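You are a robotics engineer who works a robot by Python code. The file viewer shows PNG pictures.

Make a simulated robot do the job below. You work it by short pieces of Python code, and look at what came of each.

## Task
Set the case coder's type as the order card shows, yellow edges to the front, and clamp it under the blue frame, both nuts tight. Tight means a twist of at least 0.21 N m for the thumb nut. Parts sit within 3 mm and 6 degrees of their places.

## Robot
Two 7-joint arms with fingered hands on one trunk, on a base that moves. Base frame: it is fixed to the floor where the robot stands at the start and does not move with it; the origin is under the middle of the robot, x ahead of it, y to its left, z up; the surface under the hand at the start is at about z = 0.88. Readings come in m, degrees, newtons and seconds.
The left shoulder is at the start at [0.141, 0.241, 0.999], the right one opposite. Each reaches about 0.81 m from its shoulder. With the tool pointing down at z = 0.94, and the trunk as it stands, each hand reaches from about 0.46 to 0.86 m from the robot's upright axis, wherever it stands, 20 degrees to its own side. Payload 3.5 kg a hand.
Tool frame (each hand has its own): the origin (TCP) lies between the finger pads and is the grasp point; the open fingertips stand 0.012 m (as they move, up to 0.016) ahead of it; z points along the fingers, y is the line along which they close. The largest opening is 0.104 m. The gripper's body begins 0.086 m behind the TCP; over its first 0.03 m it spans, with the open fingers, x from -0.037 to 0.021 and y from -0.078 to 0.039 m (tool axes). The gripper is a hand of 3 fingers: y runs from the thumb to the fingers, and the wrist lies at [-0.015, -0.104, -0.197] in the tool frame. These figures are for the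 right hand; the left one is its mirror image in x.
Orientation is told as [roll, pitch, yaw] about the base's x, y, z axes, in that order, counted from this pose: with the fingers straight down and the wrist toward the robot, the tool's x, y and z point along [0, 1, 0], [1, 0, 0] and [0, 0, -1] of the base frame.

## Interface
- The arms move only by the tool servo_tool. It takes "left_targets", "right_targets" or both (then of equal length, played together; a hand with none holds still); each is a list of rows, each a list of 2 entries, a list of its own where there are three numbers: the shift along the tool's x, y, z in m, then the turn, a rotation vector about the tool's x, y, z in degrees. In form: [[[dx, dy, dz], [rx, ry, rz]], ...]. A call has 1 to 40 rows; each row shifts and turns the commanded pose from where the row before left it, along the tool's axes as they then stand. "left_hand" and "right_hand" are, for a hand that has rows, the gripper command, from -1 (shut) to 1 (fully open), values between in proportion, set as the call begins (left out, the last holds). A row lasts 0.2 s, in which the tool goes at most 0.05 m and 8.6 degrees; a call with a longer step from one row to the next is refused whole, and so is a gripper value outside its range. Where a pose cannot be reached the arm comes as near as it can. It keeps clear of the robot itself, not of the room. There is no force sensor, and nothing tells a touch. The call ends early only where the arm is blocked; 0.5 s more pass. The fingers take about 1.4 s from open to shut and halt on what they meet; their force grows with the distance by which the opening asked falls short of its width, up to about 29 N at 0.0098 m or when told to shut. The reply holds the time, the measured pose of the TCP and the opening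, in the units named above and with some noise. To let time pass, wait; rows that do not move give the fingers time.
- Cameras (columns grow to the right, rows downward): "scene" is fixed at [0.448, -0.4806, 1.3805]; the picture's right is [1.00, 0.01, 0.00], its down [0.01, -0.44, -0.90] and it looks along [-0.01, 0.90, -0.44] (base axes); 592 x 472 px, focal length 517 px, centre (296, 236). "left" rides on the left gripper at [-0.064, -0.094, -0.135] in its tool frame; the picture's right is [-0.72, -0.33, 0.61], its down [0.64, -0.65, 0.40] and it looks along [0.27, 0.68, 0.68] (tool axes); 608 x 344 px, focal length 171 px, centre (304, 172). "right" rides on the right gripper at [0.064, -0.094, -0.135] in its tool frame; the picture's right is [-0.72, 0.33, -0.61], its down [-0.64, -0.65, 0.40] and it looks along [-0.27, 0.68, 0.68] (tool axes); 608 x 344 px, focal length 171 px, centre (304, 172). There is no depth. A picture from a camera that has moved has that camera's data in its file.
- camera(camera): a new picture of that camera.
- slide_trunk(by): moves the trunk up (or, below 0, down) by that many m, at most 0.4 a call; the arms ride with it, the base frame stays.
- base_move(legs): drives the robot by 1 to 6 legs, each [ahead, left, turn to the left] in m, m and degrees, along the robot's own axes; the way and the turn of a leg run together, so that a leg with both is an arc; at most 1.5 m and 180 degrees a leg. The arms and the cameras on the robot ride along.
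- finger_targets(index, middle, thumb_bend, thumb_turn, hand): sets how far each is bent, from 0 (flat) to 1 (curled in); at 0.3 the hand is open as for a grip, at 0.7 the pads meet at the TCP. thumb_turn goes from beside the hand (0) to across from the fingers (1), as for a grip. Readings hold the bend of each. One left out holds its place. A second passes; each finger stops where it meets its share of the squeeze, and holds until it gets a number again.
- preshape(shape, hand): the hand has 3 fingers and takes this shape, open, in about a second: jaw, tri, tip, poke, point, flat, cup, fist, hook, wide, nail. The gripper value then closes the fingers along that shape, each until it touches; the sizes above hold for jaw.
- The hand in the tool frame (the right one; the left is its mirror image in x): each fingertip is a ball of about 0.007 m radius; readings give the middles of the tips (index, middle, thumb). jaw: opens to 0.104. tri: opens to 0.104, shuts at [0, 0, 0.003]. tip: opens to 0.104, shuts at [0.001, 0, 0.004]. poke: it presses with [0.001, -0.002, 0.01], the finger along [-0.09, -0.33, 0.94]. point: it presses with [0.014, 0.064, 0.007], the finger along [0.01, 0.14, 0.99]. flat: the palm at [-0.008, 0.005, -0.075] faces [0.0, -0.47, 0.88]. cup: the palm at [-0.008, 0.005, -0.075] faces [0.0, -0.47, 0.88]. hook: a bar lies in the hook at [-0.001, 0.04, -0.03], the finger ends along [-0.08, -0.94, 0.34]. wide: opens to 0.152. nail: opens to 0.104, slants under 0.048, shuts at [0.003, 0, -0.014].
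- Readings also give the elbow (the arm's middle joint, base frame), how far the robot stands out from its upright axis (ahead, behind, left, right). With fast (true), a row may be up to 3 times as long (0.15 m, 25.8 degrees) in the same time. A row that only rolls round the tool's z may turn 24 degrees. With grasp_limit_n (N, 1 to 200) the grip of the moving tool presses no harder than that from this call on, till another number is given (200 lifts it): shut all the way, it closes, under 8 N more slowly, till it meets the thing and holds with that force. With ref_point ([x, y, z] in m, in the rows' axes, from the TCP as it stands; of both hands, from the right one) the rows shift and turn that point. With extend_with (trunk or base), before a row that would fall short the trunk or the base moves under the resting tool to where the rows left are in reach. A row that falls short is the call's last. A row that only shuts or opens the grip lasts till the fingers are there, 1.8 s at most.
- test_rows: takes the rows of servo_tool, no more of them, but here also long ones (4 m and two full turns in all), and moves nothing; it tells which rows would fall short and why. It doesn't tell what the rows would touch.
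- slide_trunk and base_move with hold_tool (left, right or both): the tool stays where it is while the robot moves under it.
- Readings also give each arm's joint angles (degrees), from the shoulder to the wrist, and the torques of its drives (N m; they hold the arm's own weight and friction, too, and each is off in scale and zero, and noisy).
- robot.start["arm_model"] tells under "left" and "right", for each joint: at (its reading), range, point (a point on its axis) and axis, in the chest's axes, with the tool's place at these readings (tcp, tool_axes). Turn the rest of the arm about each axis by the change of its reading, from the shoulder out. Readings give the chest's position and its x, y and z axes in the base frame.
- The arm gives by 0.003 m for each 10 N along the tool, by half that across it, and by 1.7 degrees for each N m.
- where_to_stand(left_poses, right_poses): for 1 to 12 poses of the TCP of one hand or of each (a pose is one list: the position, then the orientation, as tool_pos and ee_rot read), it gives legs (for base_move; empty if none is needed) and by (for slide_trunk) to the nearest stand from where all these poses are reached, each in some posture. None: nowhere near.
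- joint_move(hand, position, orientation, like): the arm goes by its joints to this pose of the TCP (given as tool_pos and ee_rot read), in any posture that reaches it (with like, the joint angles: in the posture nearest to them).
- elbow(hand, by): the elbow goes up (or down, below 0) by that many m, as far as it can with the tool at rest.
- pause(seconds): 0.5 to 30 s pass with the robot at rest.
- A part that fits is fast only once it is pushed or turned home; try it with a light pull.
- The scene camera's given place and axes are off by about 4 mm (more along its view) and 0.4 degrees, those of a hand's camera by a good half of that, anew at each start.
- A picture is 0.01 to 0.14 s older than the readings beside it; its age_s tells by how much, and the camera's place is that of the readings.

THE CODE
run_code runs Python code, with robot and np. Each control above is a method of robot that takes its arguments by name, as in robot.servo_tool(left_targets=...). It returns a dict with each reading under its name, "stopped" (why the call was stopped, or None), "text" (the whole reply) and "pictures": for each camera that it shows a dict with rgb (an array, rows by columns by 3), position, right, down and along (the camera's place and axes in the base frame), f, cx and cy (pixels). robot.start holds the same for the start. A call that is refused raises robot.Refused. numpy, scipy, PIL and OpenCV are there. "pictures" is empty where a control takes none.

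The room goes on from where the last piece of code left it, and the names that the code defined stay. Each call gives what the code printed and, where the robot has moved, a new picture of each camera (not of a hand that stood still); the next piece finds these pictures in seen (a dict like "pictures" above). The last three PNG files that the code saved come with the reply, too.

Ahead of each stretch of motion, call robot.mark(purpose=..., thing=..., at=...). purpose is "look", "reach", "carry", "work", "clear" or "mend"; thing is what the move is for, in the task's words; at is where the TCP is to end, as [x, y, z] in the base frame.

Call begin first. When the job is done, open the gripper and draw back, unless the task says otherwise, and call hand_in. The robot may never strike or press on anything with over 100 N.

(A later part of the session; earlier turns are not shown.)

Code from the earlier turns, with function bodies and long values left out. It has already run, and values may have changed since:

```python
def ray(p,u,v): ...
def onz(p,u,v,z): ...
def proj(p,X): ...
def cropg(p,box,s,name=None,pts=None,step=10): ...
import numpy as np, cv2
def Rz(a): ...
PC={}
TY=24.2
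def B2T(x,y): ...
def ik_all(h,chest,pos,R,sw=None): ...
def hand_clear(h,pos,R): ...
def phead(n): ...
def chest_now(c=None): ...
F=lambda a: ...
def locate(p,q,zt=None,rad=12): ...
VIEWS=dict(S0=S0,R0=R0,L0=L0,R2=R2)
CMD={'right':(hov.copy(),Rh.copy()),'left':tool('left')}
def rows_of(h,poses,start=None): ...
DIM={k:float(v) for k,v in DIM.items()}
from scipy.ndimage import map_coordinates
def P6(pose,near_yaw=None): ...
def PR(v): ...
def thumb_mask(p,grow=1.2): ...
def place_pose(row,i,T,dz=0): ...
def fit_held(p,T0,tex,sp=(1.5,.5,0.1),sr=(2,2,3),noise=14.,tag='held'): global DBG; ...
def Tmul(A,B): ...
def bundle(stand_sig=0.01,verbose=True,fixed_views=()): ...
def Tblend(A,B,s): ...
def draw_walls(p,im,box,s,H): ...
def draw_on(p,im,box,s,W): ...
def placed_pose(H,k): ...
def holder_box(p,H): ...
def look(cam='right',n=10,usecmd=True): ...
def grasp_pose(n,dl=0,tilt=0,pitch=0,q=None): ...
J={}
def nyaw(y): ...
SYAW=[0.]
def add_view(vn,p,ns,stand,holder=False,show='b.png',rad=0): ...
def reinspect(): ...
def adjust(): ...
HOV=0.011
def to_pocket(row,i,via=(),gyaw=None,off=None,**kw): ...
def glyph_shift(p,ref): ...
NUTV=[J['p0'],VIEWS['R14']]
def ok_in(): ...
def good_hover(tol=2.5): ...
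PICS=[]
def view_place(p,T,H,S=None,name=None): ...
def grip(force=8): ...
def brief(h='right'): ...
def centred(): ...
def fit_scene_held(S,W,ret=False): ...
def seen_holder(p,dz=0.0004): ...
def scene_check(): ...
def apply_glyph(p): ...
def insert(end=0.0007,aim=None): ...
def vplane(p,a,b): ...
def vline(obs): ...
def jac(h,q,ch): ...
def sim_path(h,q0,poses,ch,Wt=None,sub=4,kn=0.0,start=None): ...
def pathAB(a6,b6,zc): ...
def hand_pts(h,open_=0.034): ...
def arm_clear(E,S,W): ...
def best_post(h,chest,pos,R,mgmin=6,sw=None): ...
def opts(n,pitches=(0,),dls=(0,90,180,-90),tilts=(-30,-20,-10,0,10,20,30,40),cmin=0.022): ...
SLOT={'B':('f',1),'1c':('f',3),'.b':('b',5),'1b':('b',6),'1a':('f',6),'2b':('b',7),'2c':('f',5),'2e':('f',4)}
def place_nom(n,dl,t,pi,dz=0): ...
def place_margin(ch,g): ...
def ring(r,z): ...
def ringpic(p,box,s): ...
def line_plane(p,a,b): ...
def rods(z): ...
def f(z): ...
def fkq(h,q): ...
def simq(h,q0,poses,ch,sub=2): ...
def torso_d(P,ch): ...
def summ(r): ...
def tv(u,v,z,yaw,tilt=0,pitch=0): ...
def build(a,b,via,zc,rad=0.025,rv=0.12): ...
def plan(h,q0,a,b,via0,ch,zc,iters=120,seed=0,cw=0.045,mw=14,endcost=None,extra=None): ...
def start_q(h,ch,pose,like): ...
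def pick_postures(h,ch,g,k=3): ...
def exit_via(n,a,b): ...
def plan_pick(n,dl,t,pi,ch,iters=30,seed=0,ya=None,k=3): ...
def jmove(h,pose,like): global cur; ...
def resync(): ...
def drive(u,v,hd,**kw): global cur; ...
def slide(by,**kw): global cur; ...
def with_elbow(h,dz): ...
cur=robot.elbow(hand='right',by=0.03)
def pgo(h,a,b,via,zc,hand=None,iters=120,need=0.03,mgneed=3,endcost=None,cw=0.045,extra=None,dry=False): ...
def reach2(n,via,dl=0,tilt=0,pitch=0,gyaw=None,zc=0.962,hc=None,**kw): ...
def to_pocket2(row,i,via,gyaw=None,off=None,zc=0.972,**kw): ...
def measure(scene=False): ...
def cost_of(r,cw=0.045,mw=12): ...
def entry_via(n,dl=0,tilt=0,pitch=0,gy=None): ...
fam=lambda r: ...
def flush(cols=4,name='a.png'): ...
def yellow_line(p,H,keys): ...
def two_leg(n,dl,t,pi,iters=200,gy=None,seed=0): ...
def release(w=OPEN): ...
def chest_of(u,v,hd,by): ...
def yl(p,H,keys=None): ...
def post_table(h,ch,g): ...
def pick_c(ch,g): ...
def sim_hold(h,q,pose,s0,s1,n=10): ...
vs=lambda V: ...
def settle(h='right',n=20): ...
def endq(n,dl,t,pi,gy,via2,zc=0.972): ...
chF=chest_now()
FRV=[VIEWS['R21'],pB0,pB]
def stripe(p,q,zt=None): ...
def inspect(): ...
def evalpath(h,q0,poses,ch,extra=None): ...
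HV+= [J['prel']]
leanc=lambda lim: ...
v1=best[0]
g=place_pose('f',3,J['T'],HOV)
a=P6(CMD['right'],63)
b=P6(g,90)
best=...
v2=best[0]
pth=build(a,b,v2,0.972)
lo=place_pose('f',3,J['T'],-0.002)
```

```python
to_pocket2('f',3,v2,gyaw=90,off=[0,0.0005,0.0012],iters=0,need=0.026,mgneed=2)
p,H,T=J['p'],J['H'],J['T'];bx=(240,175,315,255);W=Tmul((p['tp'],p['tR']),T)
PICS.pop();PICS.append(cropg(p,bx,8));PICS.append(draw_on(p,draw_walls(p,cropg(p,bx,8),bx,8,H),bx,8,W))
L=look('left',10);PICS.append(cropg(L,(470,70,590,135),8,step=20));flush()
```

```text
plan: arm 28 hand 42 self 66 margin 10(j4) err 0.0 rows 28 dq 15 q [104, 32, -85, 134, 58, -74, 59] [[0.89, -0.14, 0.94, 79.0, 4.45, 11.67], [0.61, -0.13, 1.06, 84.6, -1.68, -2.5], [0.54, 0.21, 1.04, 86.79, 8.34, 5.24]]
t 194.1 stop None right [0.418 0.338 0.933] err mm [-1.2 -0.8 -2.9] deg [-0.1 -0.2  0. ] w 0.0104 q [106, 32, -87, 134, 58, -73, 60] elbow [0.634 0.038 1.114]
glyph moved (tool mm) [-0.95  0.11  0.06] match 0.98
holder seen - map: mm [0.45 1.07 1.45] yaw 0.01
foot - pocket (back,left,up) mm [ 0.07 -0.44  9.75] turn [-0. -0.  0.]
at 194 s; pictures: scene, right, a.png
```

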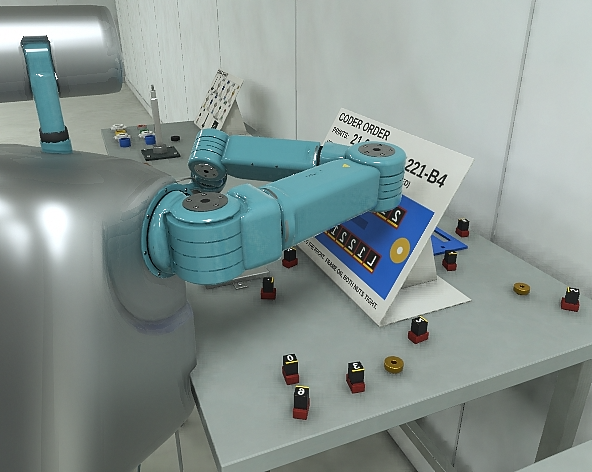

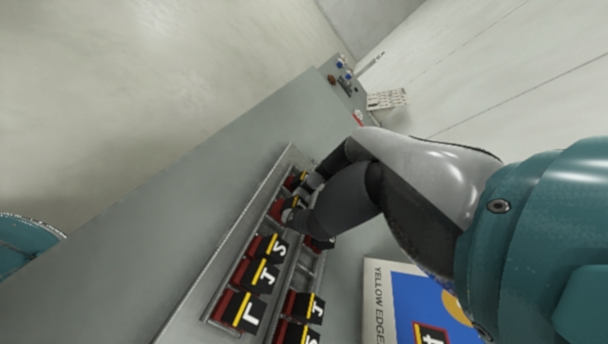

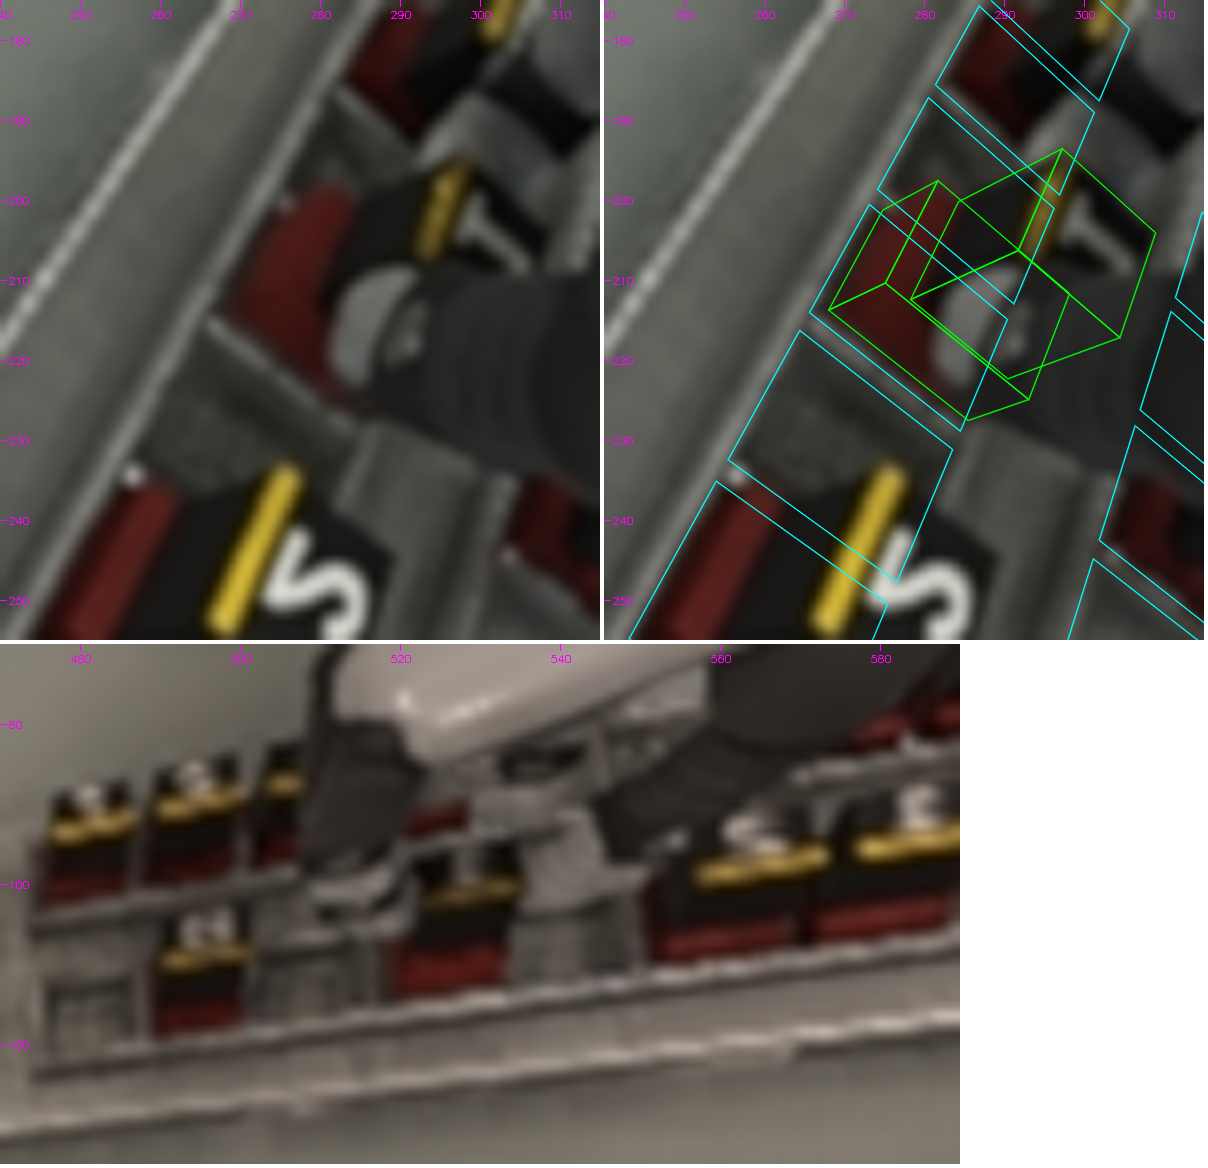

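```python
def red_shift(p,ref,T=None):
    T=T or J['T'];D=DIM;V=np.array([[a*D['bl']/2,b*D['bw']/2,z] for a in(-1,1) for b in(-1,1) for z in(0,D['bh'])])@T[1].T+T[0]
    m=np.zeros((344,608),np.uint8);cv2.fillConvexPoly(m,cv2.convexHull(np.int32(np.round(proj(ref,V@ref['tR'].T+ref['tp'])-.5))),1);m=cv2.dilate(m,np.ones((5,5),np.uint8))*thumb_mask(ref,1.5)>0
    ys,xs=np.nonzero(m);rd=lambda q:(lambda I:I[...,0]-(I[...,1]+I[...,2])/2)(q['rgb'].astype(float));a=rd(ref)[ys,xs];a=a-a.mean();B=rd(p);best=[]
    for dy in np.arange(-3,3.01,.1):
        for dx in np.arange(-3,3.01,.1):
            b=map_coordinates(B,[ys+dy,xs+dx],order=1);b=b-b.mean();best.append((a@b/np.sqrt((a@a)*(b@b)+1e-9),dx,dy))
    s=max(best);X=T[0]+T[1]@[0,0,.007];uv=proj(ref,ref['tp']+ref['tR']@X);d=ref['tR'].T@ray(ref,uv[0]+s[1],uv[1]+s[2]);o_=ref['tR'].T@(ref['position']-ref['tp']);up=T[1][:,2]
    return np.round(s,2),((o_+d*((X-o_)@up)/(d@up)-X)*1e3).round(2)
print(red_shift(J['p'],J['p1'],J['Tg']),glyph_shift(J['p'],J['p1']),J['Tg'][0]*1e3,J['T'][0]*1e3)
PICS.extend([cropg(J['p1'],(255,185,315,235),10),cropg(J['p'],(255,185,315,235),10)]);flush()
```

```text
(array([ 0.93,  0.6 , -0.2 ]), array([-0.55,  0.68,  0.08])) [0.98 0.8  0.5 ] [ 0.5629 -3.7737 29.6813] [-0.1973 -3.6853 29.7321]
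at 194 s; pictures: a.png
```

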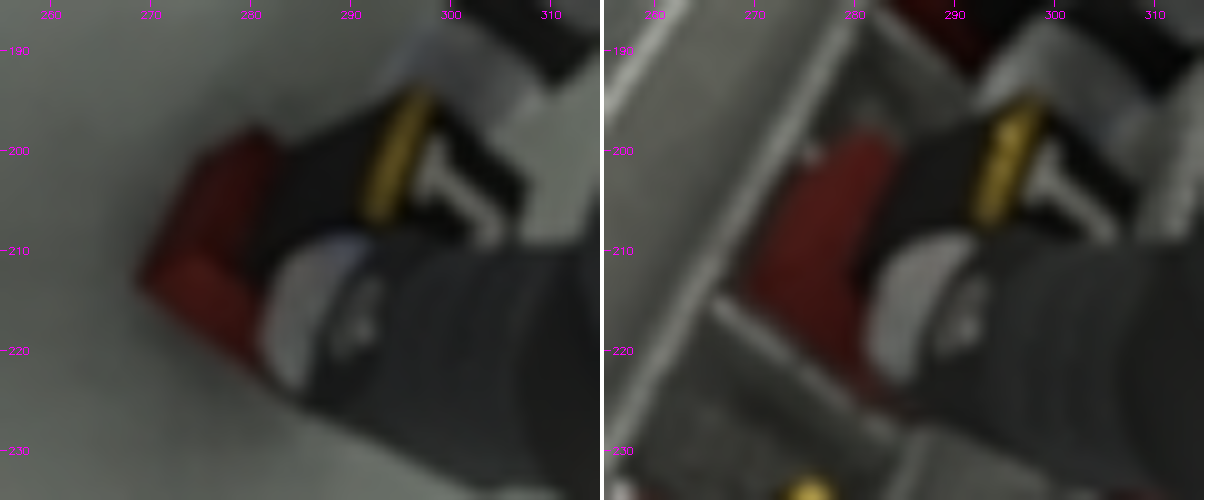

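```python
HV.append(J['p'])
insert(0.0004,aim=[0,-0.0002,0])
L=look('left',10);PICS.append(cropg(L,(470,70,590,135),6,step=20))
if ok_in(): release(0.025);print(cur['right_width'],cur['right_fingertips'])
L=look('left',10);PICS.append(cropg(L,(470,70,590,135),6,step=20));flush()
```

```text
t 195.3 stop None right [0.418 0.34  0.925] err mm [-1.1  0.7 -0.9] deg [-0.1 -0.2  0. ] w 0.0104 q [104, 32, -87, 134, 56, -72, 60] elbow [0.631 0.042 1.105]
holder seen - map: mm [-0.27  0.84  1.16] yaw -0.32
foot - pocket (back,left,up) mm [0.47 0.07 1.35] turn [-0.  -0.   0.3]
glyph shift since hover [1.  0.1 0.1]
released: glyph shift [ 0.99 -1.    0.2 ] yellow edge {('f', 3): [0.5, -0.6, -0.0, 11.7]}
0.0263 [[0.0, 0.0195, 0.0042], [-0.0079, -0.0031, -0.0522], [0.0, -0.0218, 0.0031]]
at 197 s; pictures: scene, right, a.png
```

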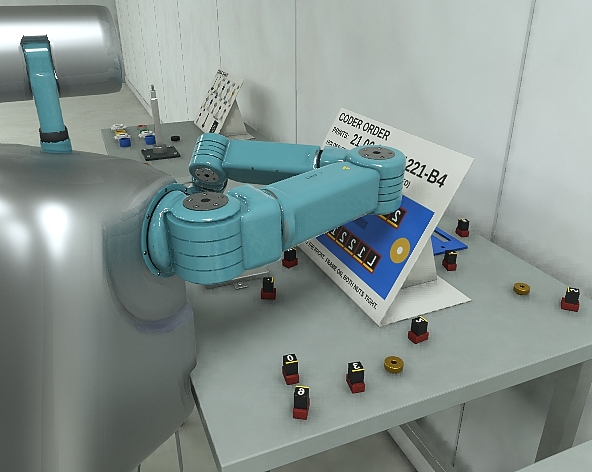

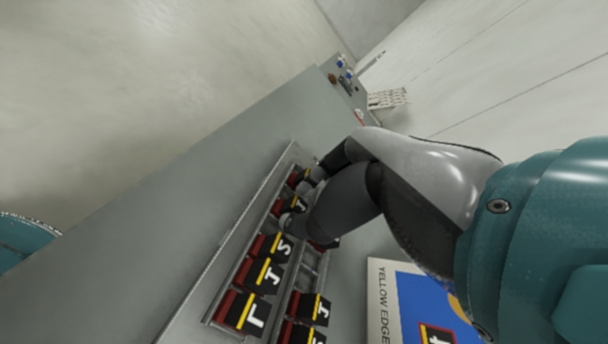

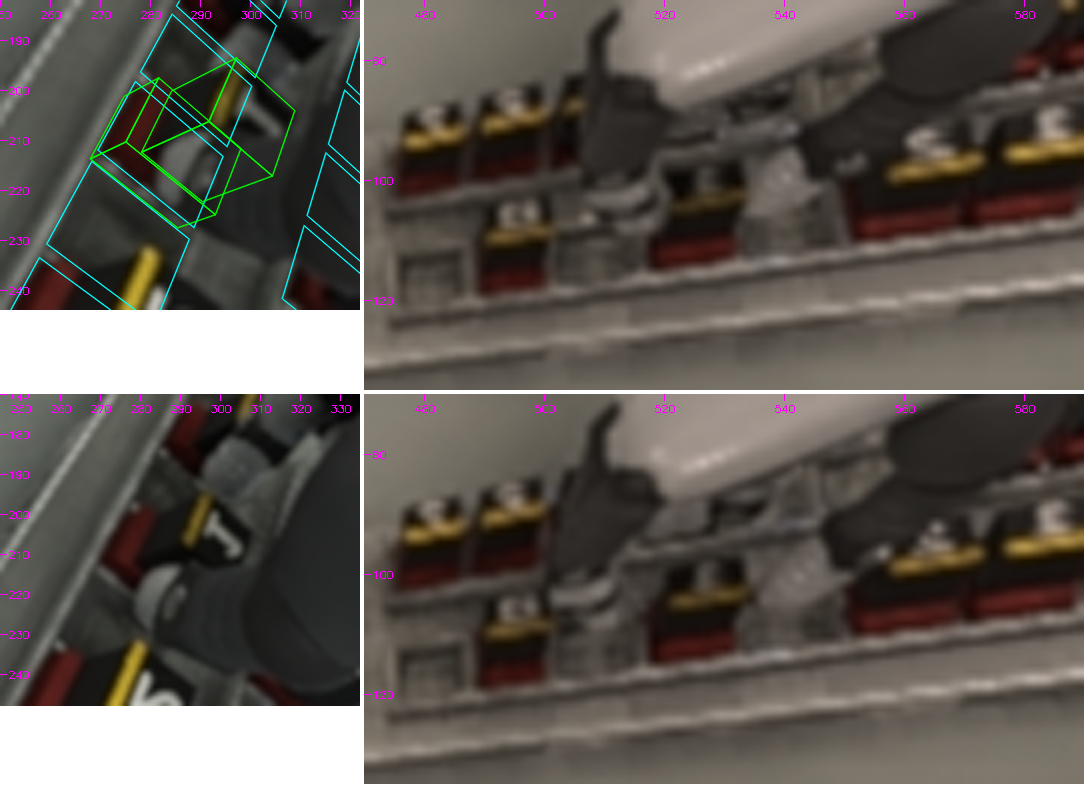

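```python
HV.append(J['prel'])
SLOT.update({'0':('b',4),'-':('f',2),'4':('f',0)})
for n in ['0','-','4','2e','.b']:
    print(n,B2T(*PC[n][:2]).round(3),round(phead(n)),[(dl,t,round(c*1e3)) for c,dl,t,pi,g in opts(n,dls=(0,180),tilts=(-20,-10,0,10,20,30),cmin=0.015)])
def pm(ch,g,lo=False):
    r=ik_all('right',ch,*g,np.radians(np.arange(0,360,8.)))
    if r is None: return -50
    Q,E,S,W,mg=r;c=arm_clear(E,S,W);ok=(Q[:,1]<95)&(Q[:,5]<0)&(c>0.03)
    return mg[ok].max() if ok.any() else -50
JOBS={'.b':[(0,20,-5)],'0':[(0,0,0)],'-':[(0,0,0),(180,0,0)],'4':[(180,0,0)],'2e':[(180,20,0),(180,0,0)]}
L=[]
for by in (0.1,0.2):
  for u in (-0.08,-0.04,0.0,0.05):
    for v in (0.0,0.08,0.16,0.24,0.32):
        for hd in (-10,0,10,20,30,40):
            ch=chest_of(u,v,hd,by);row=[]
            for n,os in JOBS.items():
                row.append([(99 if n=='.b' else round(pm(ch,grasp_pose(n,*o))),round(pm(ch,place_nom(n,*o,0.005)))) for o in os])
            L.append((min(max(min(x) for x in r) for r in row),by,u,v,hd,row))
for by in (0.1,0.2):
    for l in sorted([l for l in L if l[1]==by],key=lambda l:-l[0])[:10]: print(l)
```

```text
0 [ 0.431 -0.091] 82 [(0, -20, 171), (0, -10, 170), (0, 0, 169), (0, 10, 159), (0, 20, 148), (0, 30, 137), (180, -20, 89), (180, -10, 117), (180, 0, 144), (180, 10, 172), (180, 20, 172), (180, 30, 173)]
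- [0.48  0.123] 151 [(0, -20, 105), (0, -10, 104), (0, 0, 92), (0, 10, 74), (0, 20, 54), (0, 30, 33), (180, -20, 90), (180, -10, 94), (180, 0, 97), (180, 10, 100), (180, 20, 102), (180, 30, 103)]
4 [0.561 0.216] -159 [(0, 20, 23), (0, 30, 29), (180, -20, 26), (180, -10, 25), (180, 0, 24), (180, 10, 21), (180, 20, 18)]
2e [ 0.649 -0.088] -174 [(0, -20, 33), (180, -10, 19), (180, 0, 30), (180, 10, 42), (180, 20, 46), (180, 30, 47)]
.b [0.842 0.079] 75 [(0, 20, 36), (0, 30, 38), (180, -10, 30), (180, 0, 42), (180, 10, 16)]
(13, 0.1, -0.08, 0.24, 20, [[(99, 16)], [(26, 32)], [(22, 31), (16, 18)], [(37, 13)], [(61, 8), (56, 20)]])
(12, 0.1, -0.08, 0.16, 30, [[(99, 17)], [(20, 29)], [(26, 28), (15, 18)], [(34, 12)], [(58, 6), (50, 21)]])
(11, 0.1, -0.08, 0.32, 10, [[(99, 18)], [(34, 32)], [(18, 28), (21, 16)], [(44, 11)], [(32, 7), (57, 16)]])
(11, 0.1, -0.04, 0.16, 30, [[(99, 11)], [(15, 30)], [(30, 30), (7, 24)], [(25, 20)], [(47, 13), (39, 24)]])
(11, 0.1, 0.0, 0.24, 10, [[(99, 12)], [(30, 30)], [(28, 23), (10, 20)], [(29, 11)], [(58, 11), (48, 23)]])
(11, 0.1, 0.0, 0.32, 0, [[(99, 12)], [(32, 27)], [(23, 25), (13, 19)], [(34, 11)], [(58, 10), (58, 21)]])
(10, 0.1, -0.04, 0.08, 40, [[(99, 15)], [(10, 29)], [(32, 29), (9, 23)], [(26, 18)], [(37, 12), (30, 26)]])
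(10, 0.1, -0.04, 0.32, 10, [[(99, 10)], [(26, 24)], [(23, 21), (12, 21)], [(33, 18)], [(54, 12), (57, 21)]])
(9, 0.1, -0.04, 0.24, 20, [[(99, 9)], [(26, 26)], [(28, 26), (8, 22)], [(28, 19)], [(62, 12), (52, 24)]])
(9, 0.1, 0.0, 0.16, 20, [[(99, 15)], [(15, 30)], [(31, 21), (11, 22)], [(28, 9)], [(42, 10), (34, 26)]])
(20, 0.2, -0.08, 0.32, 20, [[(99, 20)], [(33, 31)], [(24, 26), (23, 24)], [(45, 21)], [(-50, 15), (51, 26)]])
(19, 0.2, -0.08, 0.16, 40, [[(99, 19)], [(25, 30)], [(35, 28), (17, 27)], [(36, 21)], [(54, 15), (52, 29)]])
(18, 0.2, -0.08, 0.24, 30, [[(99, 18)], [(27, 31)], [(29, 27), (18, 25)], [(39, 22)], [(57, 15), (66, 28)]])
(17, 0.2, -0.04, 0.24, 20, [[(99, 20)], [(35, 32)], [(31, 30), (19, 24)], [(39, 17)], [(66, 14), (63, 27)]])
(17, 0.2, -0.04, 0.32, 10, [[(99, 21)], [(39, 33)], [(25, 30), (23, 23)], [(45, 17)], [(31, 13), (57, 26)]])
(16, 0.2, 0.0, 0.16, 30, [[(99, 16)], [(20, 29)], [(38, 27), (11, 30)], [(28, 23)], [(47, 19), (38, 32)]])
(13, 0.2, 0.0, 0.24, 20, [[(99, 13)], [(29, 28)], [(36, 27), (11, 30)], [(30, 24)], [(63, 20), (51, 32)]])
(13, 0.2, 0.0, 0.32, 10, [[(99, 13)], [(39, 25)], [(31, 23), (14, 27)], [(35, 23)], [(54, 19), (69, 28)]])
(12, 0.2, -0.04, 0.16, 40, [[(99, 12)], [(24, 26)], [(35, 26), (9, 31)], [(27, 27)], [(47, 20), (44, 33)]])
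(12, 0.2, -0.04, 0.32, 20, [[(99, 12)], [(28, 23)], [(28, 20), (14, 28)], [(34, 26)], [(46, 20), (68, 29)]])
at 197 s; pictures: none, as the robot has not moved
```

```python
S=look('scene',10)
o_=bundle(verbose=False) if False else None
q_,e_=locate({**VIEWS['R30']},PC['.b'],rad=0);print(q_,PC['.b'],stripe(VIEWS['R30'],q_))
qb=PC['.b'].copy();qb[:2]=0.5*(qb[:2]+q_[:2]);PC['.b']=qb
a=P6(CMD['right'],90)
for o in [(0,20,-4),(0,25,-5),(0,20,-6),(0,30,-6),(0,30,-8)]:
    g=grasp_pose('.b',*o);b=P6(g,75);best=None
    for sd in range(2):
        v1,c1,r1=plan('right',cur['right_joint angles'],a,b,[tv(0.54,0.2,1.02,90,5,0),tv(0.61,-0.13,1.02,90,0,-3),tv(0.86,-0.1,0.98,80,15,0)],chF,0.965,300,seed=sd,endcost=leanc(32))
        if best is None or c1<best[1]: best=(v1,c1,r1)
    v1,c1,r1=best;print(o,round(pick_c(chF,g)),round(hand_clear('right',*g)*1e3),round(c1),summ(r1),vs(v1));globals()['vd_%d_%d'%(o[1],-o[2])]=v1
```

```text
[ 0.7365  0.4162 98.9798] [ 0.7354  0.4172 99.0027] (np.float64(-0.0), np.float64(-7.64))
(0, 20, -4) 30 50 85 arm 25 hand 31 self 67 margin 10(j4) err 0.1 rows 28 dq 15 q [95, 69, -80, 51, 129, -76, -47] [[0.6, 0.23, 1.0, 86.96, 2.42, 1.76], [0.62, -0.13, 1.06, 79.33, 12.22, -4.06], [0.87, -0.11, 0.98, 77.42, 17.76, -2.61]]
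(0, 25, -5) 27 50 72 arm 25 hand 41 self 67 margin 10(j4) err 0.2 rows 28 dq 17 q [97, 65, -84, 42, 136, -81, -50] [[0.55, 0.25, 1.05, 79.34, 1.66, 4.1], [0.64, -0.16, 1.05, 76.98, 4.16, -1.82], [0.87, -0.08, 0.96, 66.86, 24.28, 0.24]]
(0, 20, -6) 35 50 75 arm 31 hand 30 self 67 margin 10(j4) err 0.1 rows 28 dq 17 q [95, 70, -82, 52, 132, -74, -48] [[0.62, 0.2, 1.03, 88.84, 1.25, 3.08], [0.61, -0.14, 1.05, 86.59, -2.49, -7.17], [0.89, -0.09, 0.99, 82.76, 9.77, -4.41]]
(0, 30, -6) 15 49 85 arm 15 hand 45 self 67 margin 10(j4) err 0.0 rows 28 dq 12 q [96, 60, -86, 31, 141, -87, -52] [[0.59, 0.23, 1.07, 86.32, 5.62, -6.4], [0.6, -0.11, 1.05, 79.89, 16.66, -5.58], [0.79, -0.17, 0.89, 77.87, 20.6, -3.44]]
(0, 30, -8) 25 50 65 arm 25 hand 49 self 67 margin 10(j4) err 0.0 rows 28 dq 12 q [94, 63, -83, 34, 141, -85, -51] [[0.57, 0.25, 1.05, 85.27, 12.91, -7.27], [0.59, -0.15, 1.04, 85.19, 13.84, -7.65], [0.82, -0.12, 0.94, 81.73, 18.91, -4.67]]
at 197 s; pictures: none, as the robot has not moved
```

```python
o=(0,22,-6);g=grasp_pose('.b',*o);b=P6(g,75);best=None
for sd in range(3):
    v1,c1,r1=plan('right',cur['right_joint angles'],a,b,vd_20_6,chF,0.965,300,seed=sd,endcost=leanc(25))
    if best is None or c1<best[1]: best=(v1,c1,r1)
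v1=best[0];SYAW[0]=90;OPEN=0.030
reach2('.b',v1,*o,gyaw=75,zc=0.965,iters=0,need=0.028,mgneed=3);OPEN=0.034
PICS.append(cropg(J['p0'],(150,40,400,300),3,step=50));flush()
```

```text
plan: arm 30 hand 35 self 66 margin 10(j4) err 0.1 rows 28 dq 17 q [95, 69, -81, 49, 133, -77, -48] [[0.58, 0.22, 1.04, 84.23, 4.62, 2.44], [0.64, -0.17, 1.05, 80.41, -1.75, -1.84], [0.92, -0.03, 0.98, 72.02, 9.35, -4.31]]
t 202.7 stop None right [0.845 0.081 0.912] err mm [-0.3  2.4  0.2] deg [ 0.2 -0.1  0.1] w 0.0303 q [94, 68, -79, 49, 132, -77, -48] elbow [ 0.625 -0.146  1.083]
piece .b seen - map [ 1.5 -1.6 -0.1] | off grip point [-1.3 -2.3 -1. ] yaw -0.1 e 2.9 stripe (np.float64(0.3), np.float64(-7.68))
at 203 s; pictures: scene, right, a.png
```

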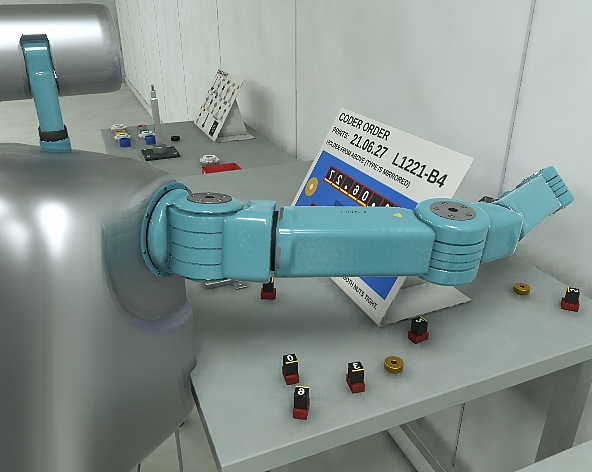

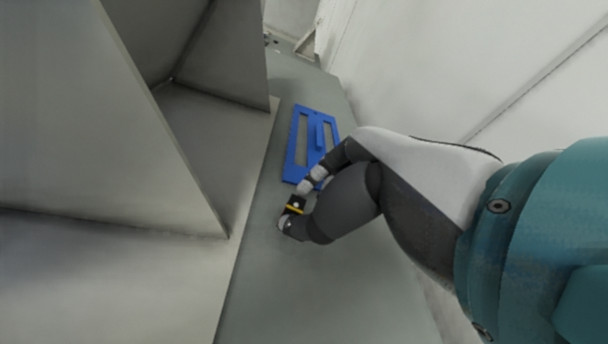

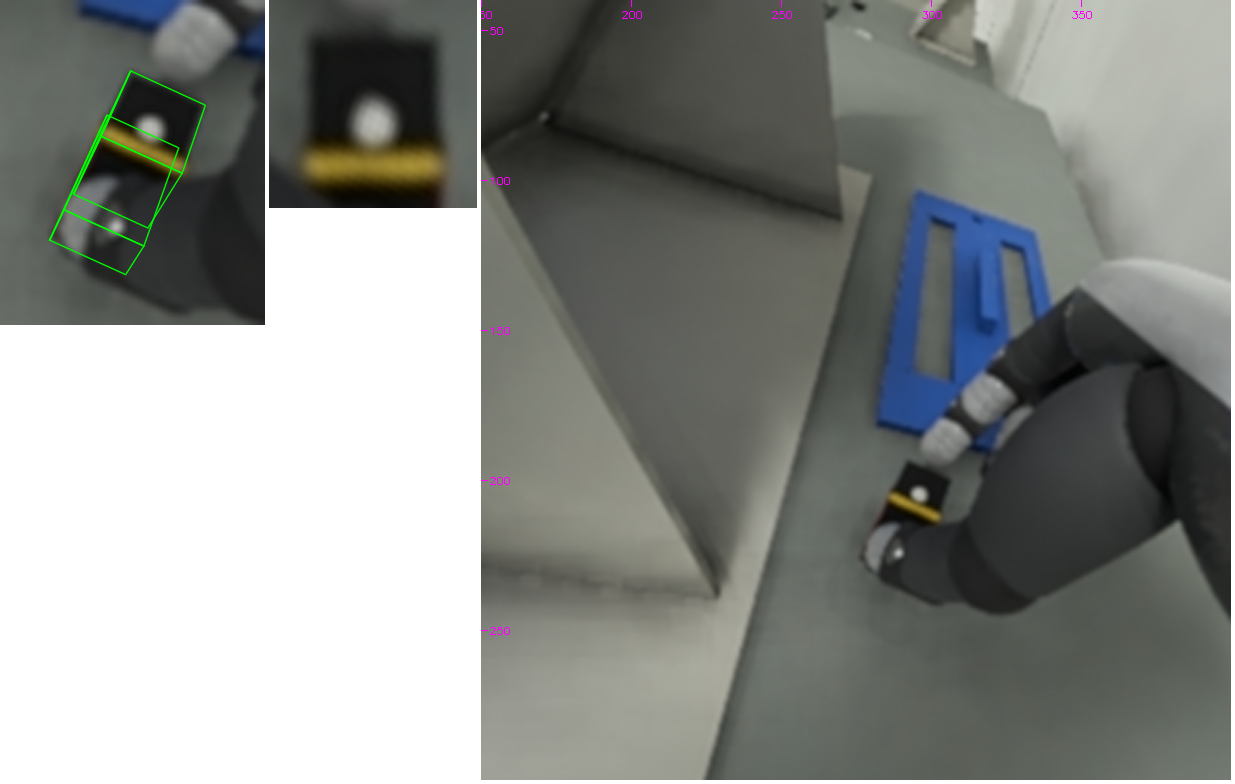

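```python
FRV.append(J['p0'])
adjust();SYAW[0]=P6(CMD['right'],75)[3]
if centred(): grip();PICS.append(DBG)
PICS.append(cropg(J['p0'],(265,185,320,240),8));PICS.append(cropg(J['p1'],(265,185,320,240),8));flush()
```

```text
piece .b seen - map [ 0.4  1.2 -0.3] | off grip point [-0.4  0.9 -0.3] yaw -0.4 e 4.9 stripe (np.float64(-0.1), np.float64(-7.6))
width 0.0124 [[0.0015, 0.013, 0.0046], [-0.0091, -0.0041, -0.0519], [0.0002, -0.0146, 0.0036]]
open change [-0.06  0.19  0.15 -0.29  0.    0.13] sd [0.05 0.09 0.08 0.29 0.08 0.29] grip pt [-0.31 -0.2   4.88] foot [-9.48 -2.49 27.49] rms 4.8
held change [ 0.36  0.93  0.09 -0.72  0.45 -1.86] sd [0.06 0.08 0.09 0.27 0.19 0.25] grip pt [ 0.06 -0.19  4.98] foot [-9.   -1.89 27.68] rms 4.5
turn in grip [-0.7  0.4 -1.9]
held grip pt [ 0.11 -0.38  4.83] foot [-9.01 -2.41 27.48]
at 205 s; pictures: scene, right, a.png
```

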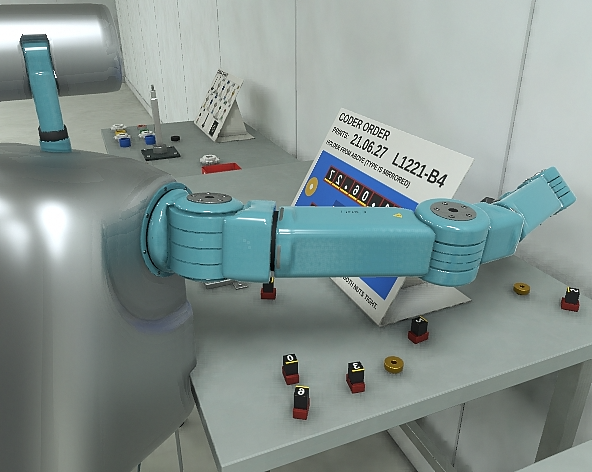

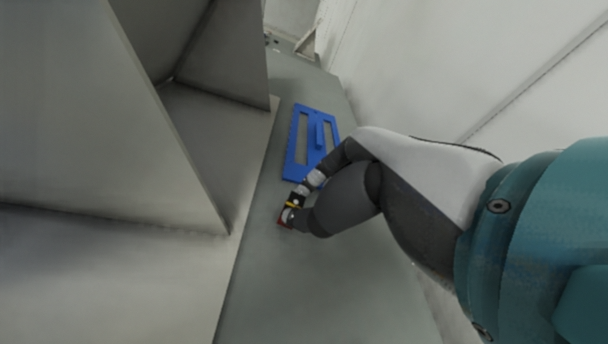

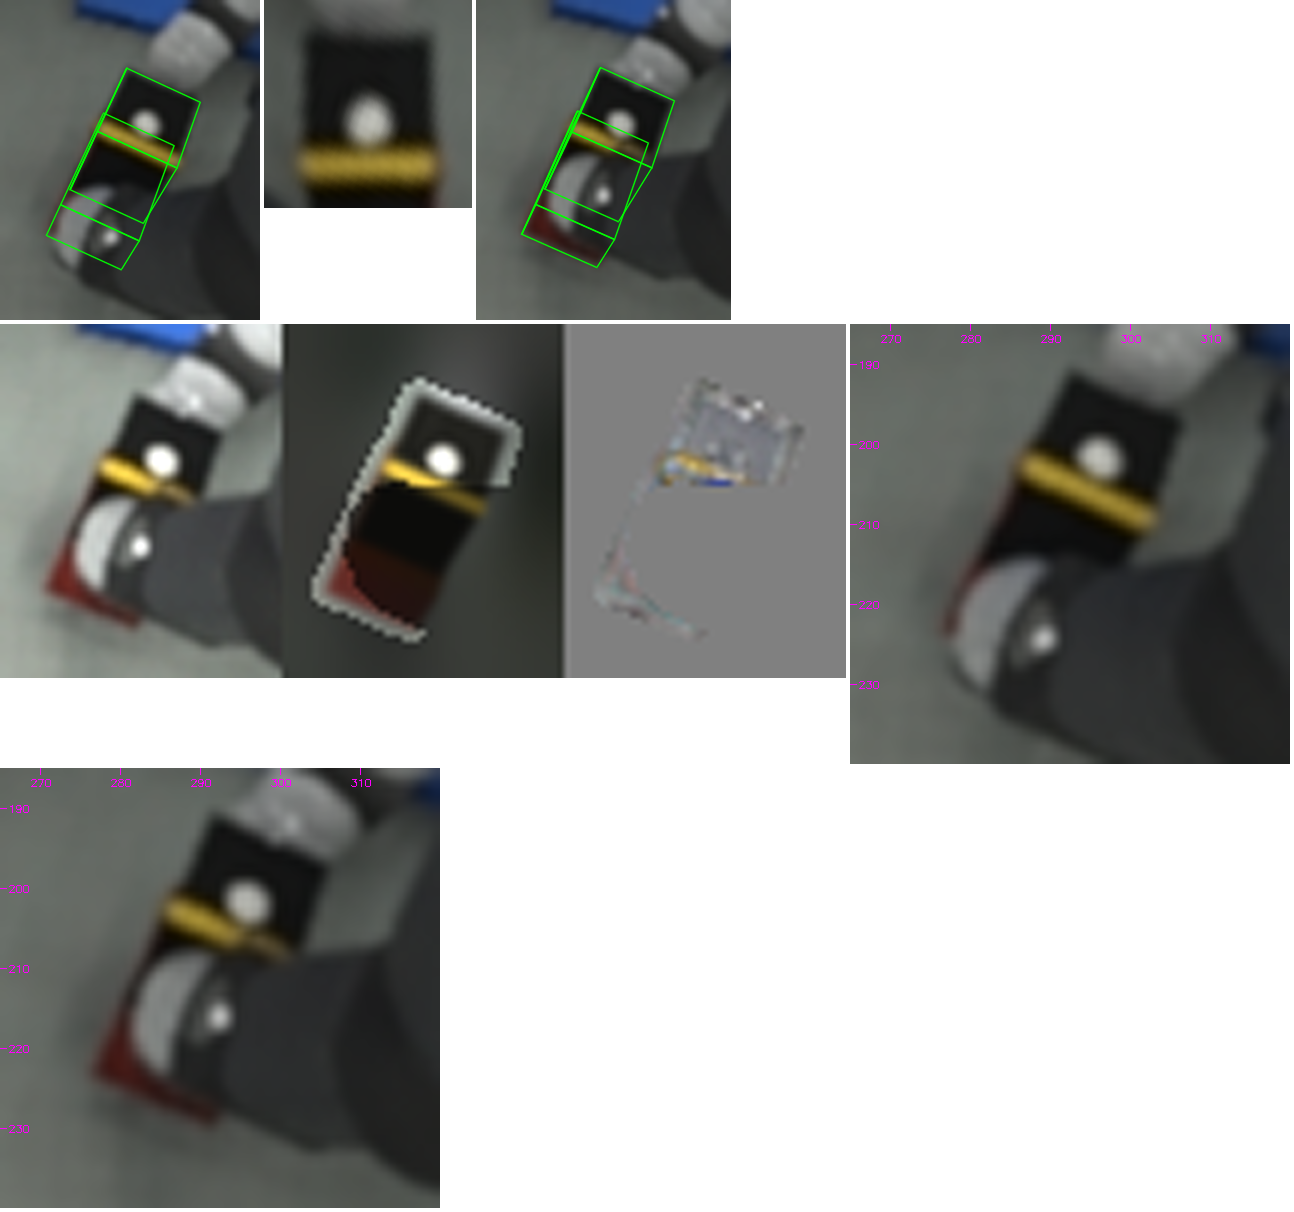

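```python
FRV.append(J['p0'])
x,y,th=cur['robot x, y, heading'];sF=(*B2T(x,y),th-TY,0.1)
a=P6(CMD['right'],SYAW[0]);P2=tv(0.58,-0.02,0.99,80,10,-4)
v1,c1,r1=plan('right',cur['right_joint angles'],a,P2,[tv(0.86,-0.1,0.98,80,18,-3),tv(0.68,-0.15,1.0,85,10,-3)],chF,0.972,300,endcost=leanc(25));print(round(c1),summ(r1),vs(v1))
gdot=P6(place_pose('b',5,J['T'],HOV),0);print(gdot)
def chain(q,a,steps,ch,iters=0,zc=0.968,verbose=True):
    out=[]
    for nm,b in steps:
        v=[];r=evalpath('right',q,build(a,b,v,zc),ch)
        if iters and (r['mg']<10 or min(r['arm'],r['hand'])<0.022): v,c,r=plan('right',q,a,b,[(a+b)/2],ch,zc,iters,cw=0.025,endcost=leanc(25))
        if verbose: print('   ',nm,summ(r),vs(v))
        out.append(r);q=r['q'];a=b
    return out
def steps_near(t4=0,p4=0,t2=20,tm=0):
    return [('.b>',gdot),('0',P6(grasp_pose('0'),82)),('0>',P6(place_nom('0',0,0,0),0)),('-',P6(grasp_pose('-',0,tm),151)),('->',P6(place_nom('-',0,tm,0),0)),
            ('4',P6(grasp_pose('4',180,t4,p4),21)),('4>',P6(place_nom('4',180,t4,p4),180)),('2e',P6(grasp_pose('2e',180,t2),6)),('2e>',P6(place_nom('2e',180,t2,0),180))]
for sG in [(0.0,0.24,10,0.1),(-0.04,0.24,18,0.1),(-0.08,0.24,20,0.1),(-0.04,0.16,28,0.1),(0,0.16,20,0.1)]:
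    q=sim_hold('right',r1['q'],PR(P2),sF,sG);print(sG,q.round());chain(q,P2,steps_near(10),chest_of(*sG))
```

```text
55 arm 31 hand 35 self 281 margin 12(j4) err 0.2 rows 16 dq 18 q [106, 124, -75, 131, 127, -71, -25] [[0.89, -0.01, 0.95, 75.25, 20.54, -5.02], [0.64, -0.17, 1.01, 77.68, 18.53, -5.16]]
[ 0.3145  0.4587  0.9334 -1.8006 21.8425 -5.1263]
(0.0, 0.24, 10, 0.1) [104.  64. -78.  73. 126. -88. -53.]
    .b> arm 130 hand 62 self 102 margin 9(j4) err 0.0 rows 15 dq 20 q [105, 30, -93, 133, 44, -90, 124] []
    0 arm 117 hand 117 self 101 margin 3(j4) err 0.0 rows 17 dq 18 q [109, 101, -94, 114, 122, -73, -62] []
    0> arm 117 hand 101 self 106 margin 3(j4) err 0.0 rows 16 dq 20 q [111, 14, -95, 114, 62, -98, 110] []
    - arm 96 hand 91 self 110 margin 14(j6) err 0.0 rows 25 dq 13 q [96, 45, -78, 93, 123, -98, -89] []
    -> arm 102 hand 97 self 67 margin 14(j6) err 0.0 rows 25 dq 14 q [115, 2, -96, 113, 67, -99, 120] []
    4 arm 134 hand 21 self 73 margin 14(j6) err 0.0 rows 11 dq 11 q [106, 46, -94, 115, 62, -62, 69] []
    4> arm 124 hand 27 self 100 margin -2(j6) err 0.0 rows 26 dq 9 q [103, -25, -84, 27, 116, -116, -106] []
    2e arm 93 hand -11 self 102 margin -3(j6) err 0.0 rows 28 dq 9 q [96, 77, -84, 86, 98, -49, 16] []
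    2e> arm 75 hand -8 self 172 margin -4(j6) err 0.0 rows 28 dq 6 q [100, -7, -84, 57, 119, -118, -89] []
(-0.04, 0.24, 18, 0.1) [105.  70. -77.  66. 126. -92. -57.]
    .b> arm 120 hand 62 self 146 margin 9(j4) err 0.0 rows 15 dq 19 q [102, 44, -90, 134, 43, -89, 119] []
    0 arm 113 hand 117 self 145 margin 4(j4) err 0.0 rows 17 dq 18 q [109, 108, -93, 109, 122, -77, -65] []
    0> arm 113 hand 101 self 148 margin 5(j4) err 0.0 rows 16 dq 20 q [107, 26, -91, 116, 58, -101, 106] []
    - arm 96 hand 91 self 152 margin 11(j6) err 0.0 rows 25 dq 12 q [94, 55, -76, 90, 122, -100, -92] []
    -> arm 102 hand 97 self 105 margin 9(j6) err 0.0 rows 25 dq 13 q [109, 15, -93, 116, 63, -104, 117] []
    4 arm 118 hand 21 self 109 margin 9(j6) err 0.0 rows 11 dq 11 q [101, 57, -88, 114, 63, -63, 63] []
    4> arm 119 hand 27 self 158 margin -2(j6) err 0.0 rows 26 dq 9 q [101, -11, -82, 36, 115, -115, -103] []
    2e arm 93 hand -11 self 159 margin -2(j6) err 0.0 rows 28 dq 7 q [93, 84, -80, 80, 103, -50, 9] []
    2e> arm 75 hand -8 self 212 margin -6(j6) err 0.0 rows 28 dq 6 q [98, 5, -82, 60, 118, -119, -89] []
(-0.08, 0.24, 20, 0.1) [106.  64. -77.  50. 123. -97. -64.]
    .b> arm 120 hand 62 self 186 margin 15(j4) err 0.0 rows 15 dq 19 q [102, 48, -90, 129, 44, -83, 114] []
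    0 arm 116 hand 117 self 185 margin 11(j4) err 0.0 rows 17 dq 17 q [108, 104, -93, 101, 123, -77, -68] []
    0> arm 116 hand 101 self 189 margin 12(j4) err 0.0 rows 16 dq 19 q [106, 31, -91, 111, 57, -97, 100] []
    - arm 96 hand 91 self 192 margin 8(j6) err 0.0 rows 25 dq 12 q [95, 53, -77, 80, 121, -104, -98] []
    -> arm 102 hand 97 self 144 margin 7(j6) err 0.0 rows 25 dq 13 q [109, 20, -93, 112, 61, -101, 111] []
    4 arm 119 hand 21 self 147 margin 12(j6) err 0.0 rows 11 dq 11 q [101, 58, -88, 106, 66, -60, 57] []
    4> arm 114 hand 27 self 134 margin -8(j6) err 51.1 rows 26 dq 21 q [101, 0, -78, 35, 115, -115, -98] []
    2e arm 93 hand -11 self 148 margin -8(j6) err 56.1 rows 28 dq 18 q [89, 78, -74, 67, 105, -53, 3] []
    2e> arm 75 hand -8 self 212 margin -11(j6) err 0.0 rows 28 dq 6 q [98, 4, -80, 49, 111, -124, -97] []
(-0.04, 0.16, 28, 0.1) [103.  84. -77.  83. 126. -84. -47.]
    .b> arm 111 hand 62 self 146 margin 8(j4) err 0.0 rows 15 dq 19 q [100, 41, -87, 132, 43, -98, 125] []
    0 arm 104 hand 117 self 144 margin 0(j4) err 0.0 rows 17 dq 18 q [110, 121, -92, 122, 119, -73, -55] []
    0> arm 105 hand 101 self 156 margin 0(j4) err 0.0 rows 16 dq 21 q [102, 26, -86, 112, 56, -108, 109] []
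    - arm 92 hand 91 self 166 margin 5(j6) err 0.0 rows 25 dq 12 q [90, 61, -71, 97, 122, -95, -83] []
    -> arm 96 hand 97 self 128 margin 2(j6) err 0.0 rows 25 dq 13 q [105, 14, -89, 109, 60, -111, 118] []
    4 arm 108 hand 21 self 138 margin 2(j6) err 0.0 rows 11 dq 10 q [97, 60, -83, 117, 58, -70, 72] []
    4> arm 112 hand 27 self 146 margin -3(j6) err 3.7 rows 26 dq 11 q [102, -15, -80, 18, 111, -117, -107] []
    2e arm 93 hand -11 self 84 margin -87(j4) err 1.5 rows 28 dq 18 q [109, 18, -80, -73, 122, -85, -67] []
    2e> arm 75 hand -8 self 65 margin -86(j4) err 0.0 rows 28 dq 4 q [103, -35, -89, -32, 96, -131, -139] []
(0, 0.16, 20, 0.1) [103.  77. -77.  90. 125. -80. -42.]
    .b> arm 124 hand 62 self 101 margin 8(j4) err 0.0 rows 15 dq 19 q [103, 27, -91, 130, 44, -99, 130] []
    0 arm 111 hand 117 self 99 margin -1(j4) err 0.0 rows 17 dq 18 q [109, 113, -93, 129, 118, -69, -50] []
    0> arm 111 hand 101 self 111 margin -1(j4) err 0.0 rows 16 dq 21 q [107, 12, -91, 108, 61, -104, 113] []
    - arm 91 hand 91 self 124 margin 9(j6) err 0.0 rows 25 dq 12 q [93, 50, -75, 100, 121, -92, -79] []
    -> arm 96 hand 97 self 89 margin 7(j6) err 0.0 rows 25 dq 13 q [110, 0, -93, 104, 66, -106, 121] []
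    4 arm 123 hand 21 self 104 margin 7(j6) err 0.0 rows 11 dq 9 q [103, 47, -90, 118, 57, -70, 79] []
    4> arm 120 hand 27 self 4 margin -27(j4) err 71.1 rows 26 dq 24 q [108, -50, -85, -13, 107, -124, -132] []
    2e arm 93 hand -11 self 44 margin -93(j4) err 28.1 rows 28 dq 23 q [109, 4, -80, -80, 123, -85, -68] []
    2e> arm 75 hand -8 self 31 margin -93(j4) err 0.0 rows 28 dq 5 q [104, -43, -85, -26, 97, -129, -131] []
at 205 s; pictures: none, as the robot has not moved
```

```python
L=[]
for u in (-0.12,-0.08,-0.04,0.0):
    for v in (0.12,0.18,0.24,0.30):
        for hd in (-5,5,15,25):
            sG=(u,v,hd,0.1);q=sim_hold('right',r1['q'],PR(P2),sF,sG)
            o=chain(q,P2,steps_near()[:5],chest_of(*sG),verbose=False);L.append((min(r['mg'] for r in o) if max(r['err'] for r in o)<.002 else -99,sG,[round(r['mg']) for r in o],max(r['dq'] for r in o)))
for l in sorted(L,key=lambda l:-l[0])[:12]: print(l)
```

```text
(np.float64(12.187130626480752), (-0.08, 0.12, 25, 0.1), [24, 13, 12, 15, 14], np.float64(19.06456119657088))
(np.float64(11.686797975358871), (-0.08, 0.12, 15, 0.1), [33, 22, 21, 12, 12], np.float64(19.0826971912282))
(np.float64(11.33568874533188), (-0.04, 0.12, 15, 0.1), [27, 14, 12, 17, 11], np.float64(19.338376369421315))
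(np.float64(10.12555553064945), (-0.08, 0.18, 25, 0.1), [17, 10, 10, 12, 10], np.float64(19.557922050915902))
(np.float64(10.125368031803944), (-0.08, 0.18, 15, 0.1), [27, 19, 19, 11, 10], np.float64(19.633755125569223))
(np.float64(9.954221363099407), (-0.04, 0.18, 15, 0.1), [19, 10, 10, 15, 15], np.float64(19.631096796329437))
(np.float64(9.706777766176046), (-0.12, 0.12, 25, 0.1), [29, 22, 21, 10, 10], np.float64(18.874081219666802))
(np.float64(9.355353298959088), (-0.04, 0.24, 5, 0.1), [23, 17, 17, 10, 9], np.float64(20.2509609669194))
(np.float64(8.942805609098588), (-0.04, 0.18, 5, 0.1), [30, 20, 19, 12, 9], np.float64(20.156620348993457))
(np.float64(8.116929368956619), (0.0, 0.24, 5, 0.1), [15, 8, 8, 14, 14], np.float64(20.6105547695774))
(np.float64(7.685413688509877), (0.0, 0.18, 5, 0.1), [22, 11, 10, 17, 8], np.float64(20.20788210757141))
(np.float64(7.439906452628122), (0.0, 0.3, -5, 0.1), [18, 15, 16, 8, 7], np.float64(21.54640739335848))
at 205 s; pictures: none, as the robot has not moved
```

```python
p=HV[0]
for uv in [(354,275),(400,290),(440,300),(352,235)]: print(uv,(onz(p,*uv,0.03)@Rz(TY)).round(2))
PICS.append(cropg(p,(320,200,480,344),5,step=20))
L=look('left',8);PICS.append(cv2.resize(L['rgb'],None,fx=1.5,fy=1.5));flush()
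sG=(-0.06,0.13,18,0.1);q=sim_hold('right',r1['q'],PR(P2),sF,sG);o=chain(q,P2,steps_near()[:5],chest_of(*sG))
```

```text
(354, 275) [-0.71  0.02  0.03]
(400, 290) [-1.36 -0.11  0.03]
(440, 300) [-2.2  -0.31  0.03]
(352, 235) [-0.62 -0.27  0.03]
    .b> arm 130 hand 62 self 161 margin 26(j4) err 0.0 rows 15 dq 18 q [106, 22, -94, 113, 45, -86, 122] []
    0 arm 120 hand 117 self 159 margin 14(j4) err 0.0 rows 17 dq 16 q [108, 95, -94, 118, 116, -64, -46] []
    0> arm 120 hand 101 self 169 margin 13(j4) err 0.0 rows 16 dq 19 q [111, 6, -96, 89, 62, -93, 102] []
    - arm 96 hand 91 self 184 margin 15(j6) err 0.0 rows 25 dq 12 q [96, 35, -78, 76, 120, -97, -88] []
    -> arm 102 hand 97 self 148 margin 14(j6) err 0.0 rows 25 dq 13 q [114, -5, -98, 86, 67, -94, 109] []
at 205 s; pictures: a.png
```

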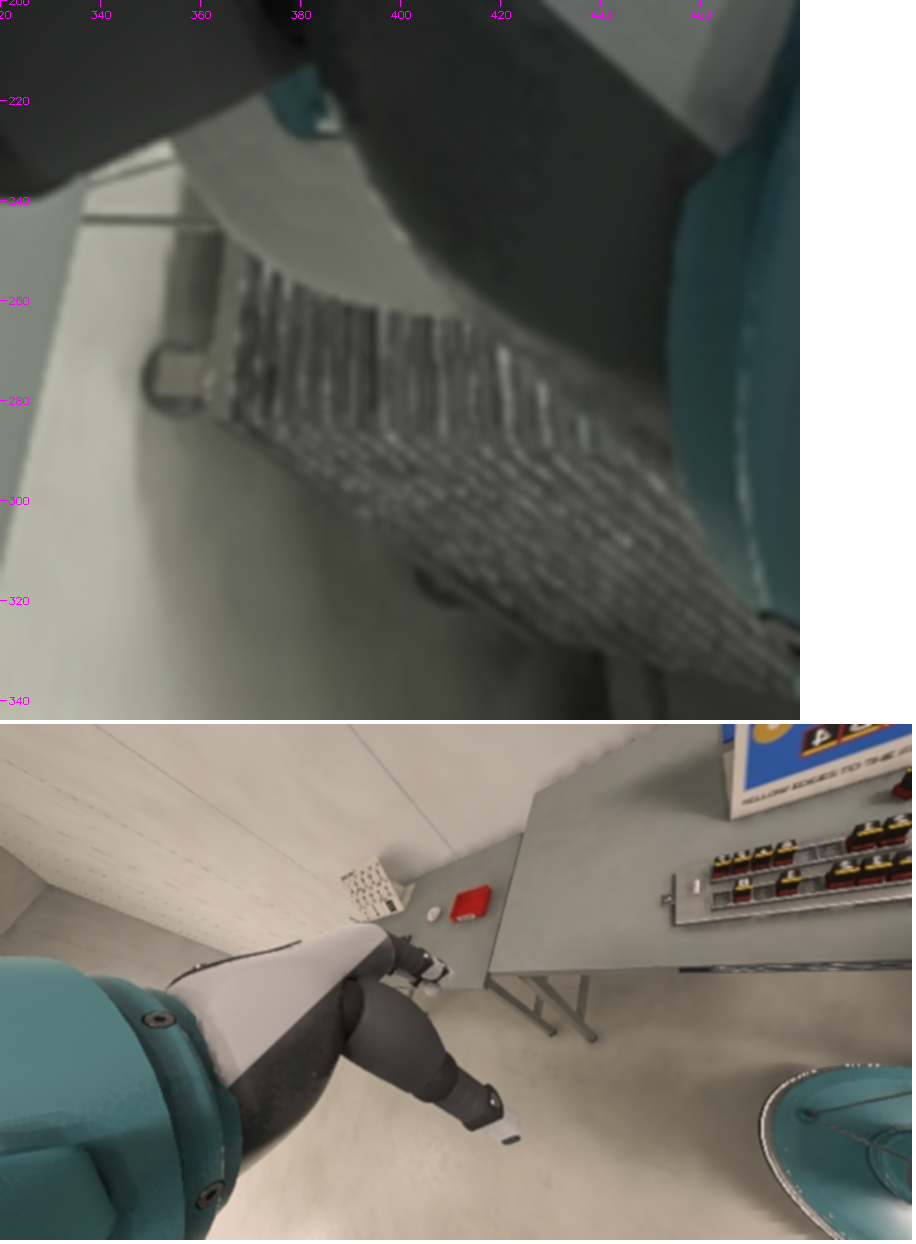

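```python
robot.mark(purpose='carry',thing='type .',at=F(place_pose('b',5,J['T'])[0]))
pgo('right',a,P2,v1,0.972,iters=0,need=0.028);SYAW[0]=80
pP2=look(n=8)
def drive_hold(u,v,hd,h='right'):
    keep=CMD[h];drive(u,v,hd,hold_tool=h);p=look(h,4,usecmd=False);print('held within',((p['tp']-keep[0])*1e3).round(1));CMD[h]=Tblend(keep,(p['tp'],p['tR']),0.5)
drive_hold(*sG[:3])
chG=chest_now();a=P6(CMD['right'],80);r=evalpath('right',cur['right_joint angles'],build(a,gdot,[],0.972),chG);print(summ(r))
```

```text
plan: arm 31 hand 35 self 281 margin 12(j4) err 0.2 rows 16 dq 17 q [106, 124, -75, 132, 127, -71, -25] [[0.89, -0.01, 0.95, 75.25, 20.54, -5.02], [0.64, -0.17, 1.01, 77.68, 18.53, -5.16]]
t 208.5 stop None right [ 0.58 -0.02  0.99] err mm [ 0.6 -0.1  0.3] deg [-0.3 -0.2  0.1] w 0.0118 q [109, 123, -76, 132, 126, -73, -23] elbow [ 0.425 -0.338  1.091]
base [-0.054  0.129] 18.3
t 212.7 stop None right [ 0.583 -0.019  0.991] err mm [0. 0. 0.] deg [0. 0. 0.] w 0.0118 q [104, 60, -77, 71, 123, -83, -46] elbow [ 0.355 -0.247  1.112]
held within [1.4 2.1 0.6]
arm 130 hand 62 self 156 margin 25(j4) err 0.0 rows 15 dq 19 q [107, 23, -94, 114, 46, -86, 123]
at 213 s; pictures: scene, right, left
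```

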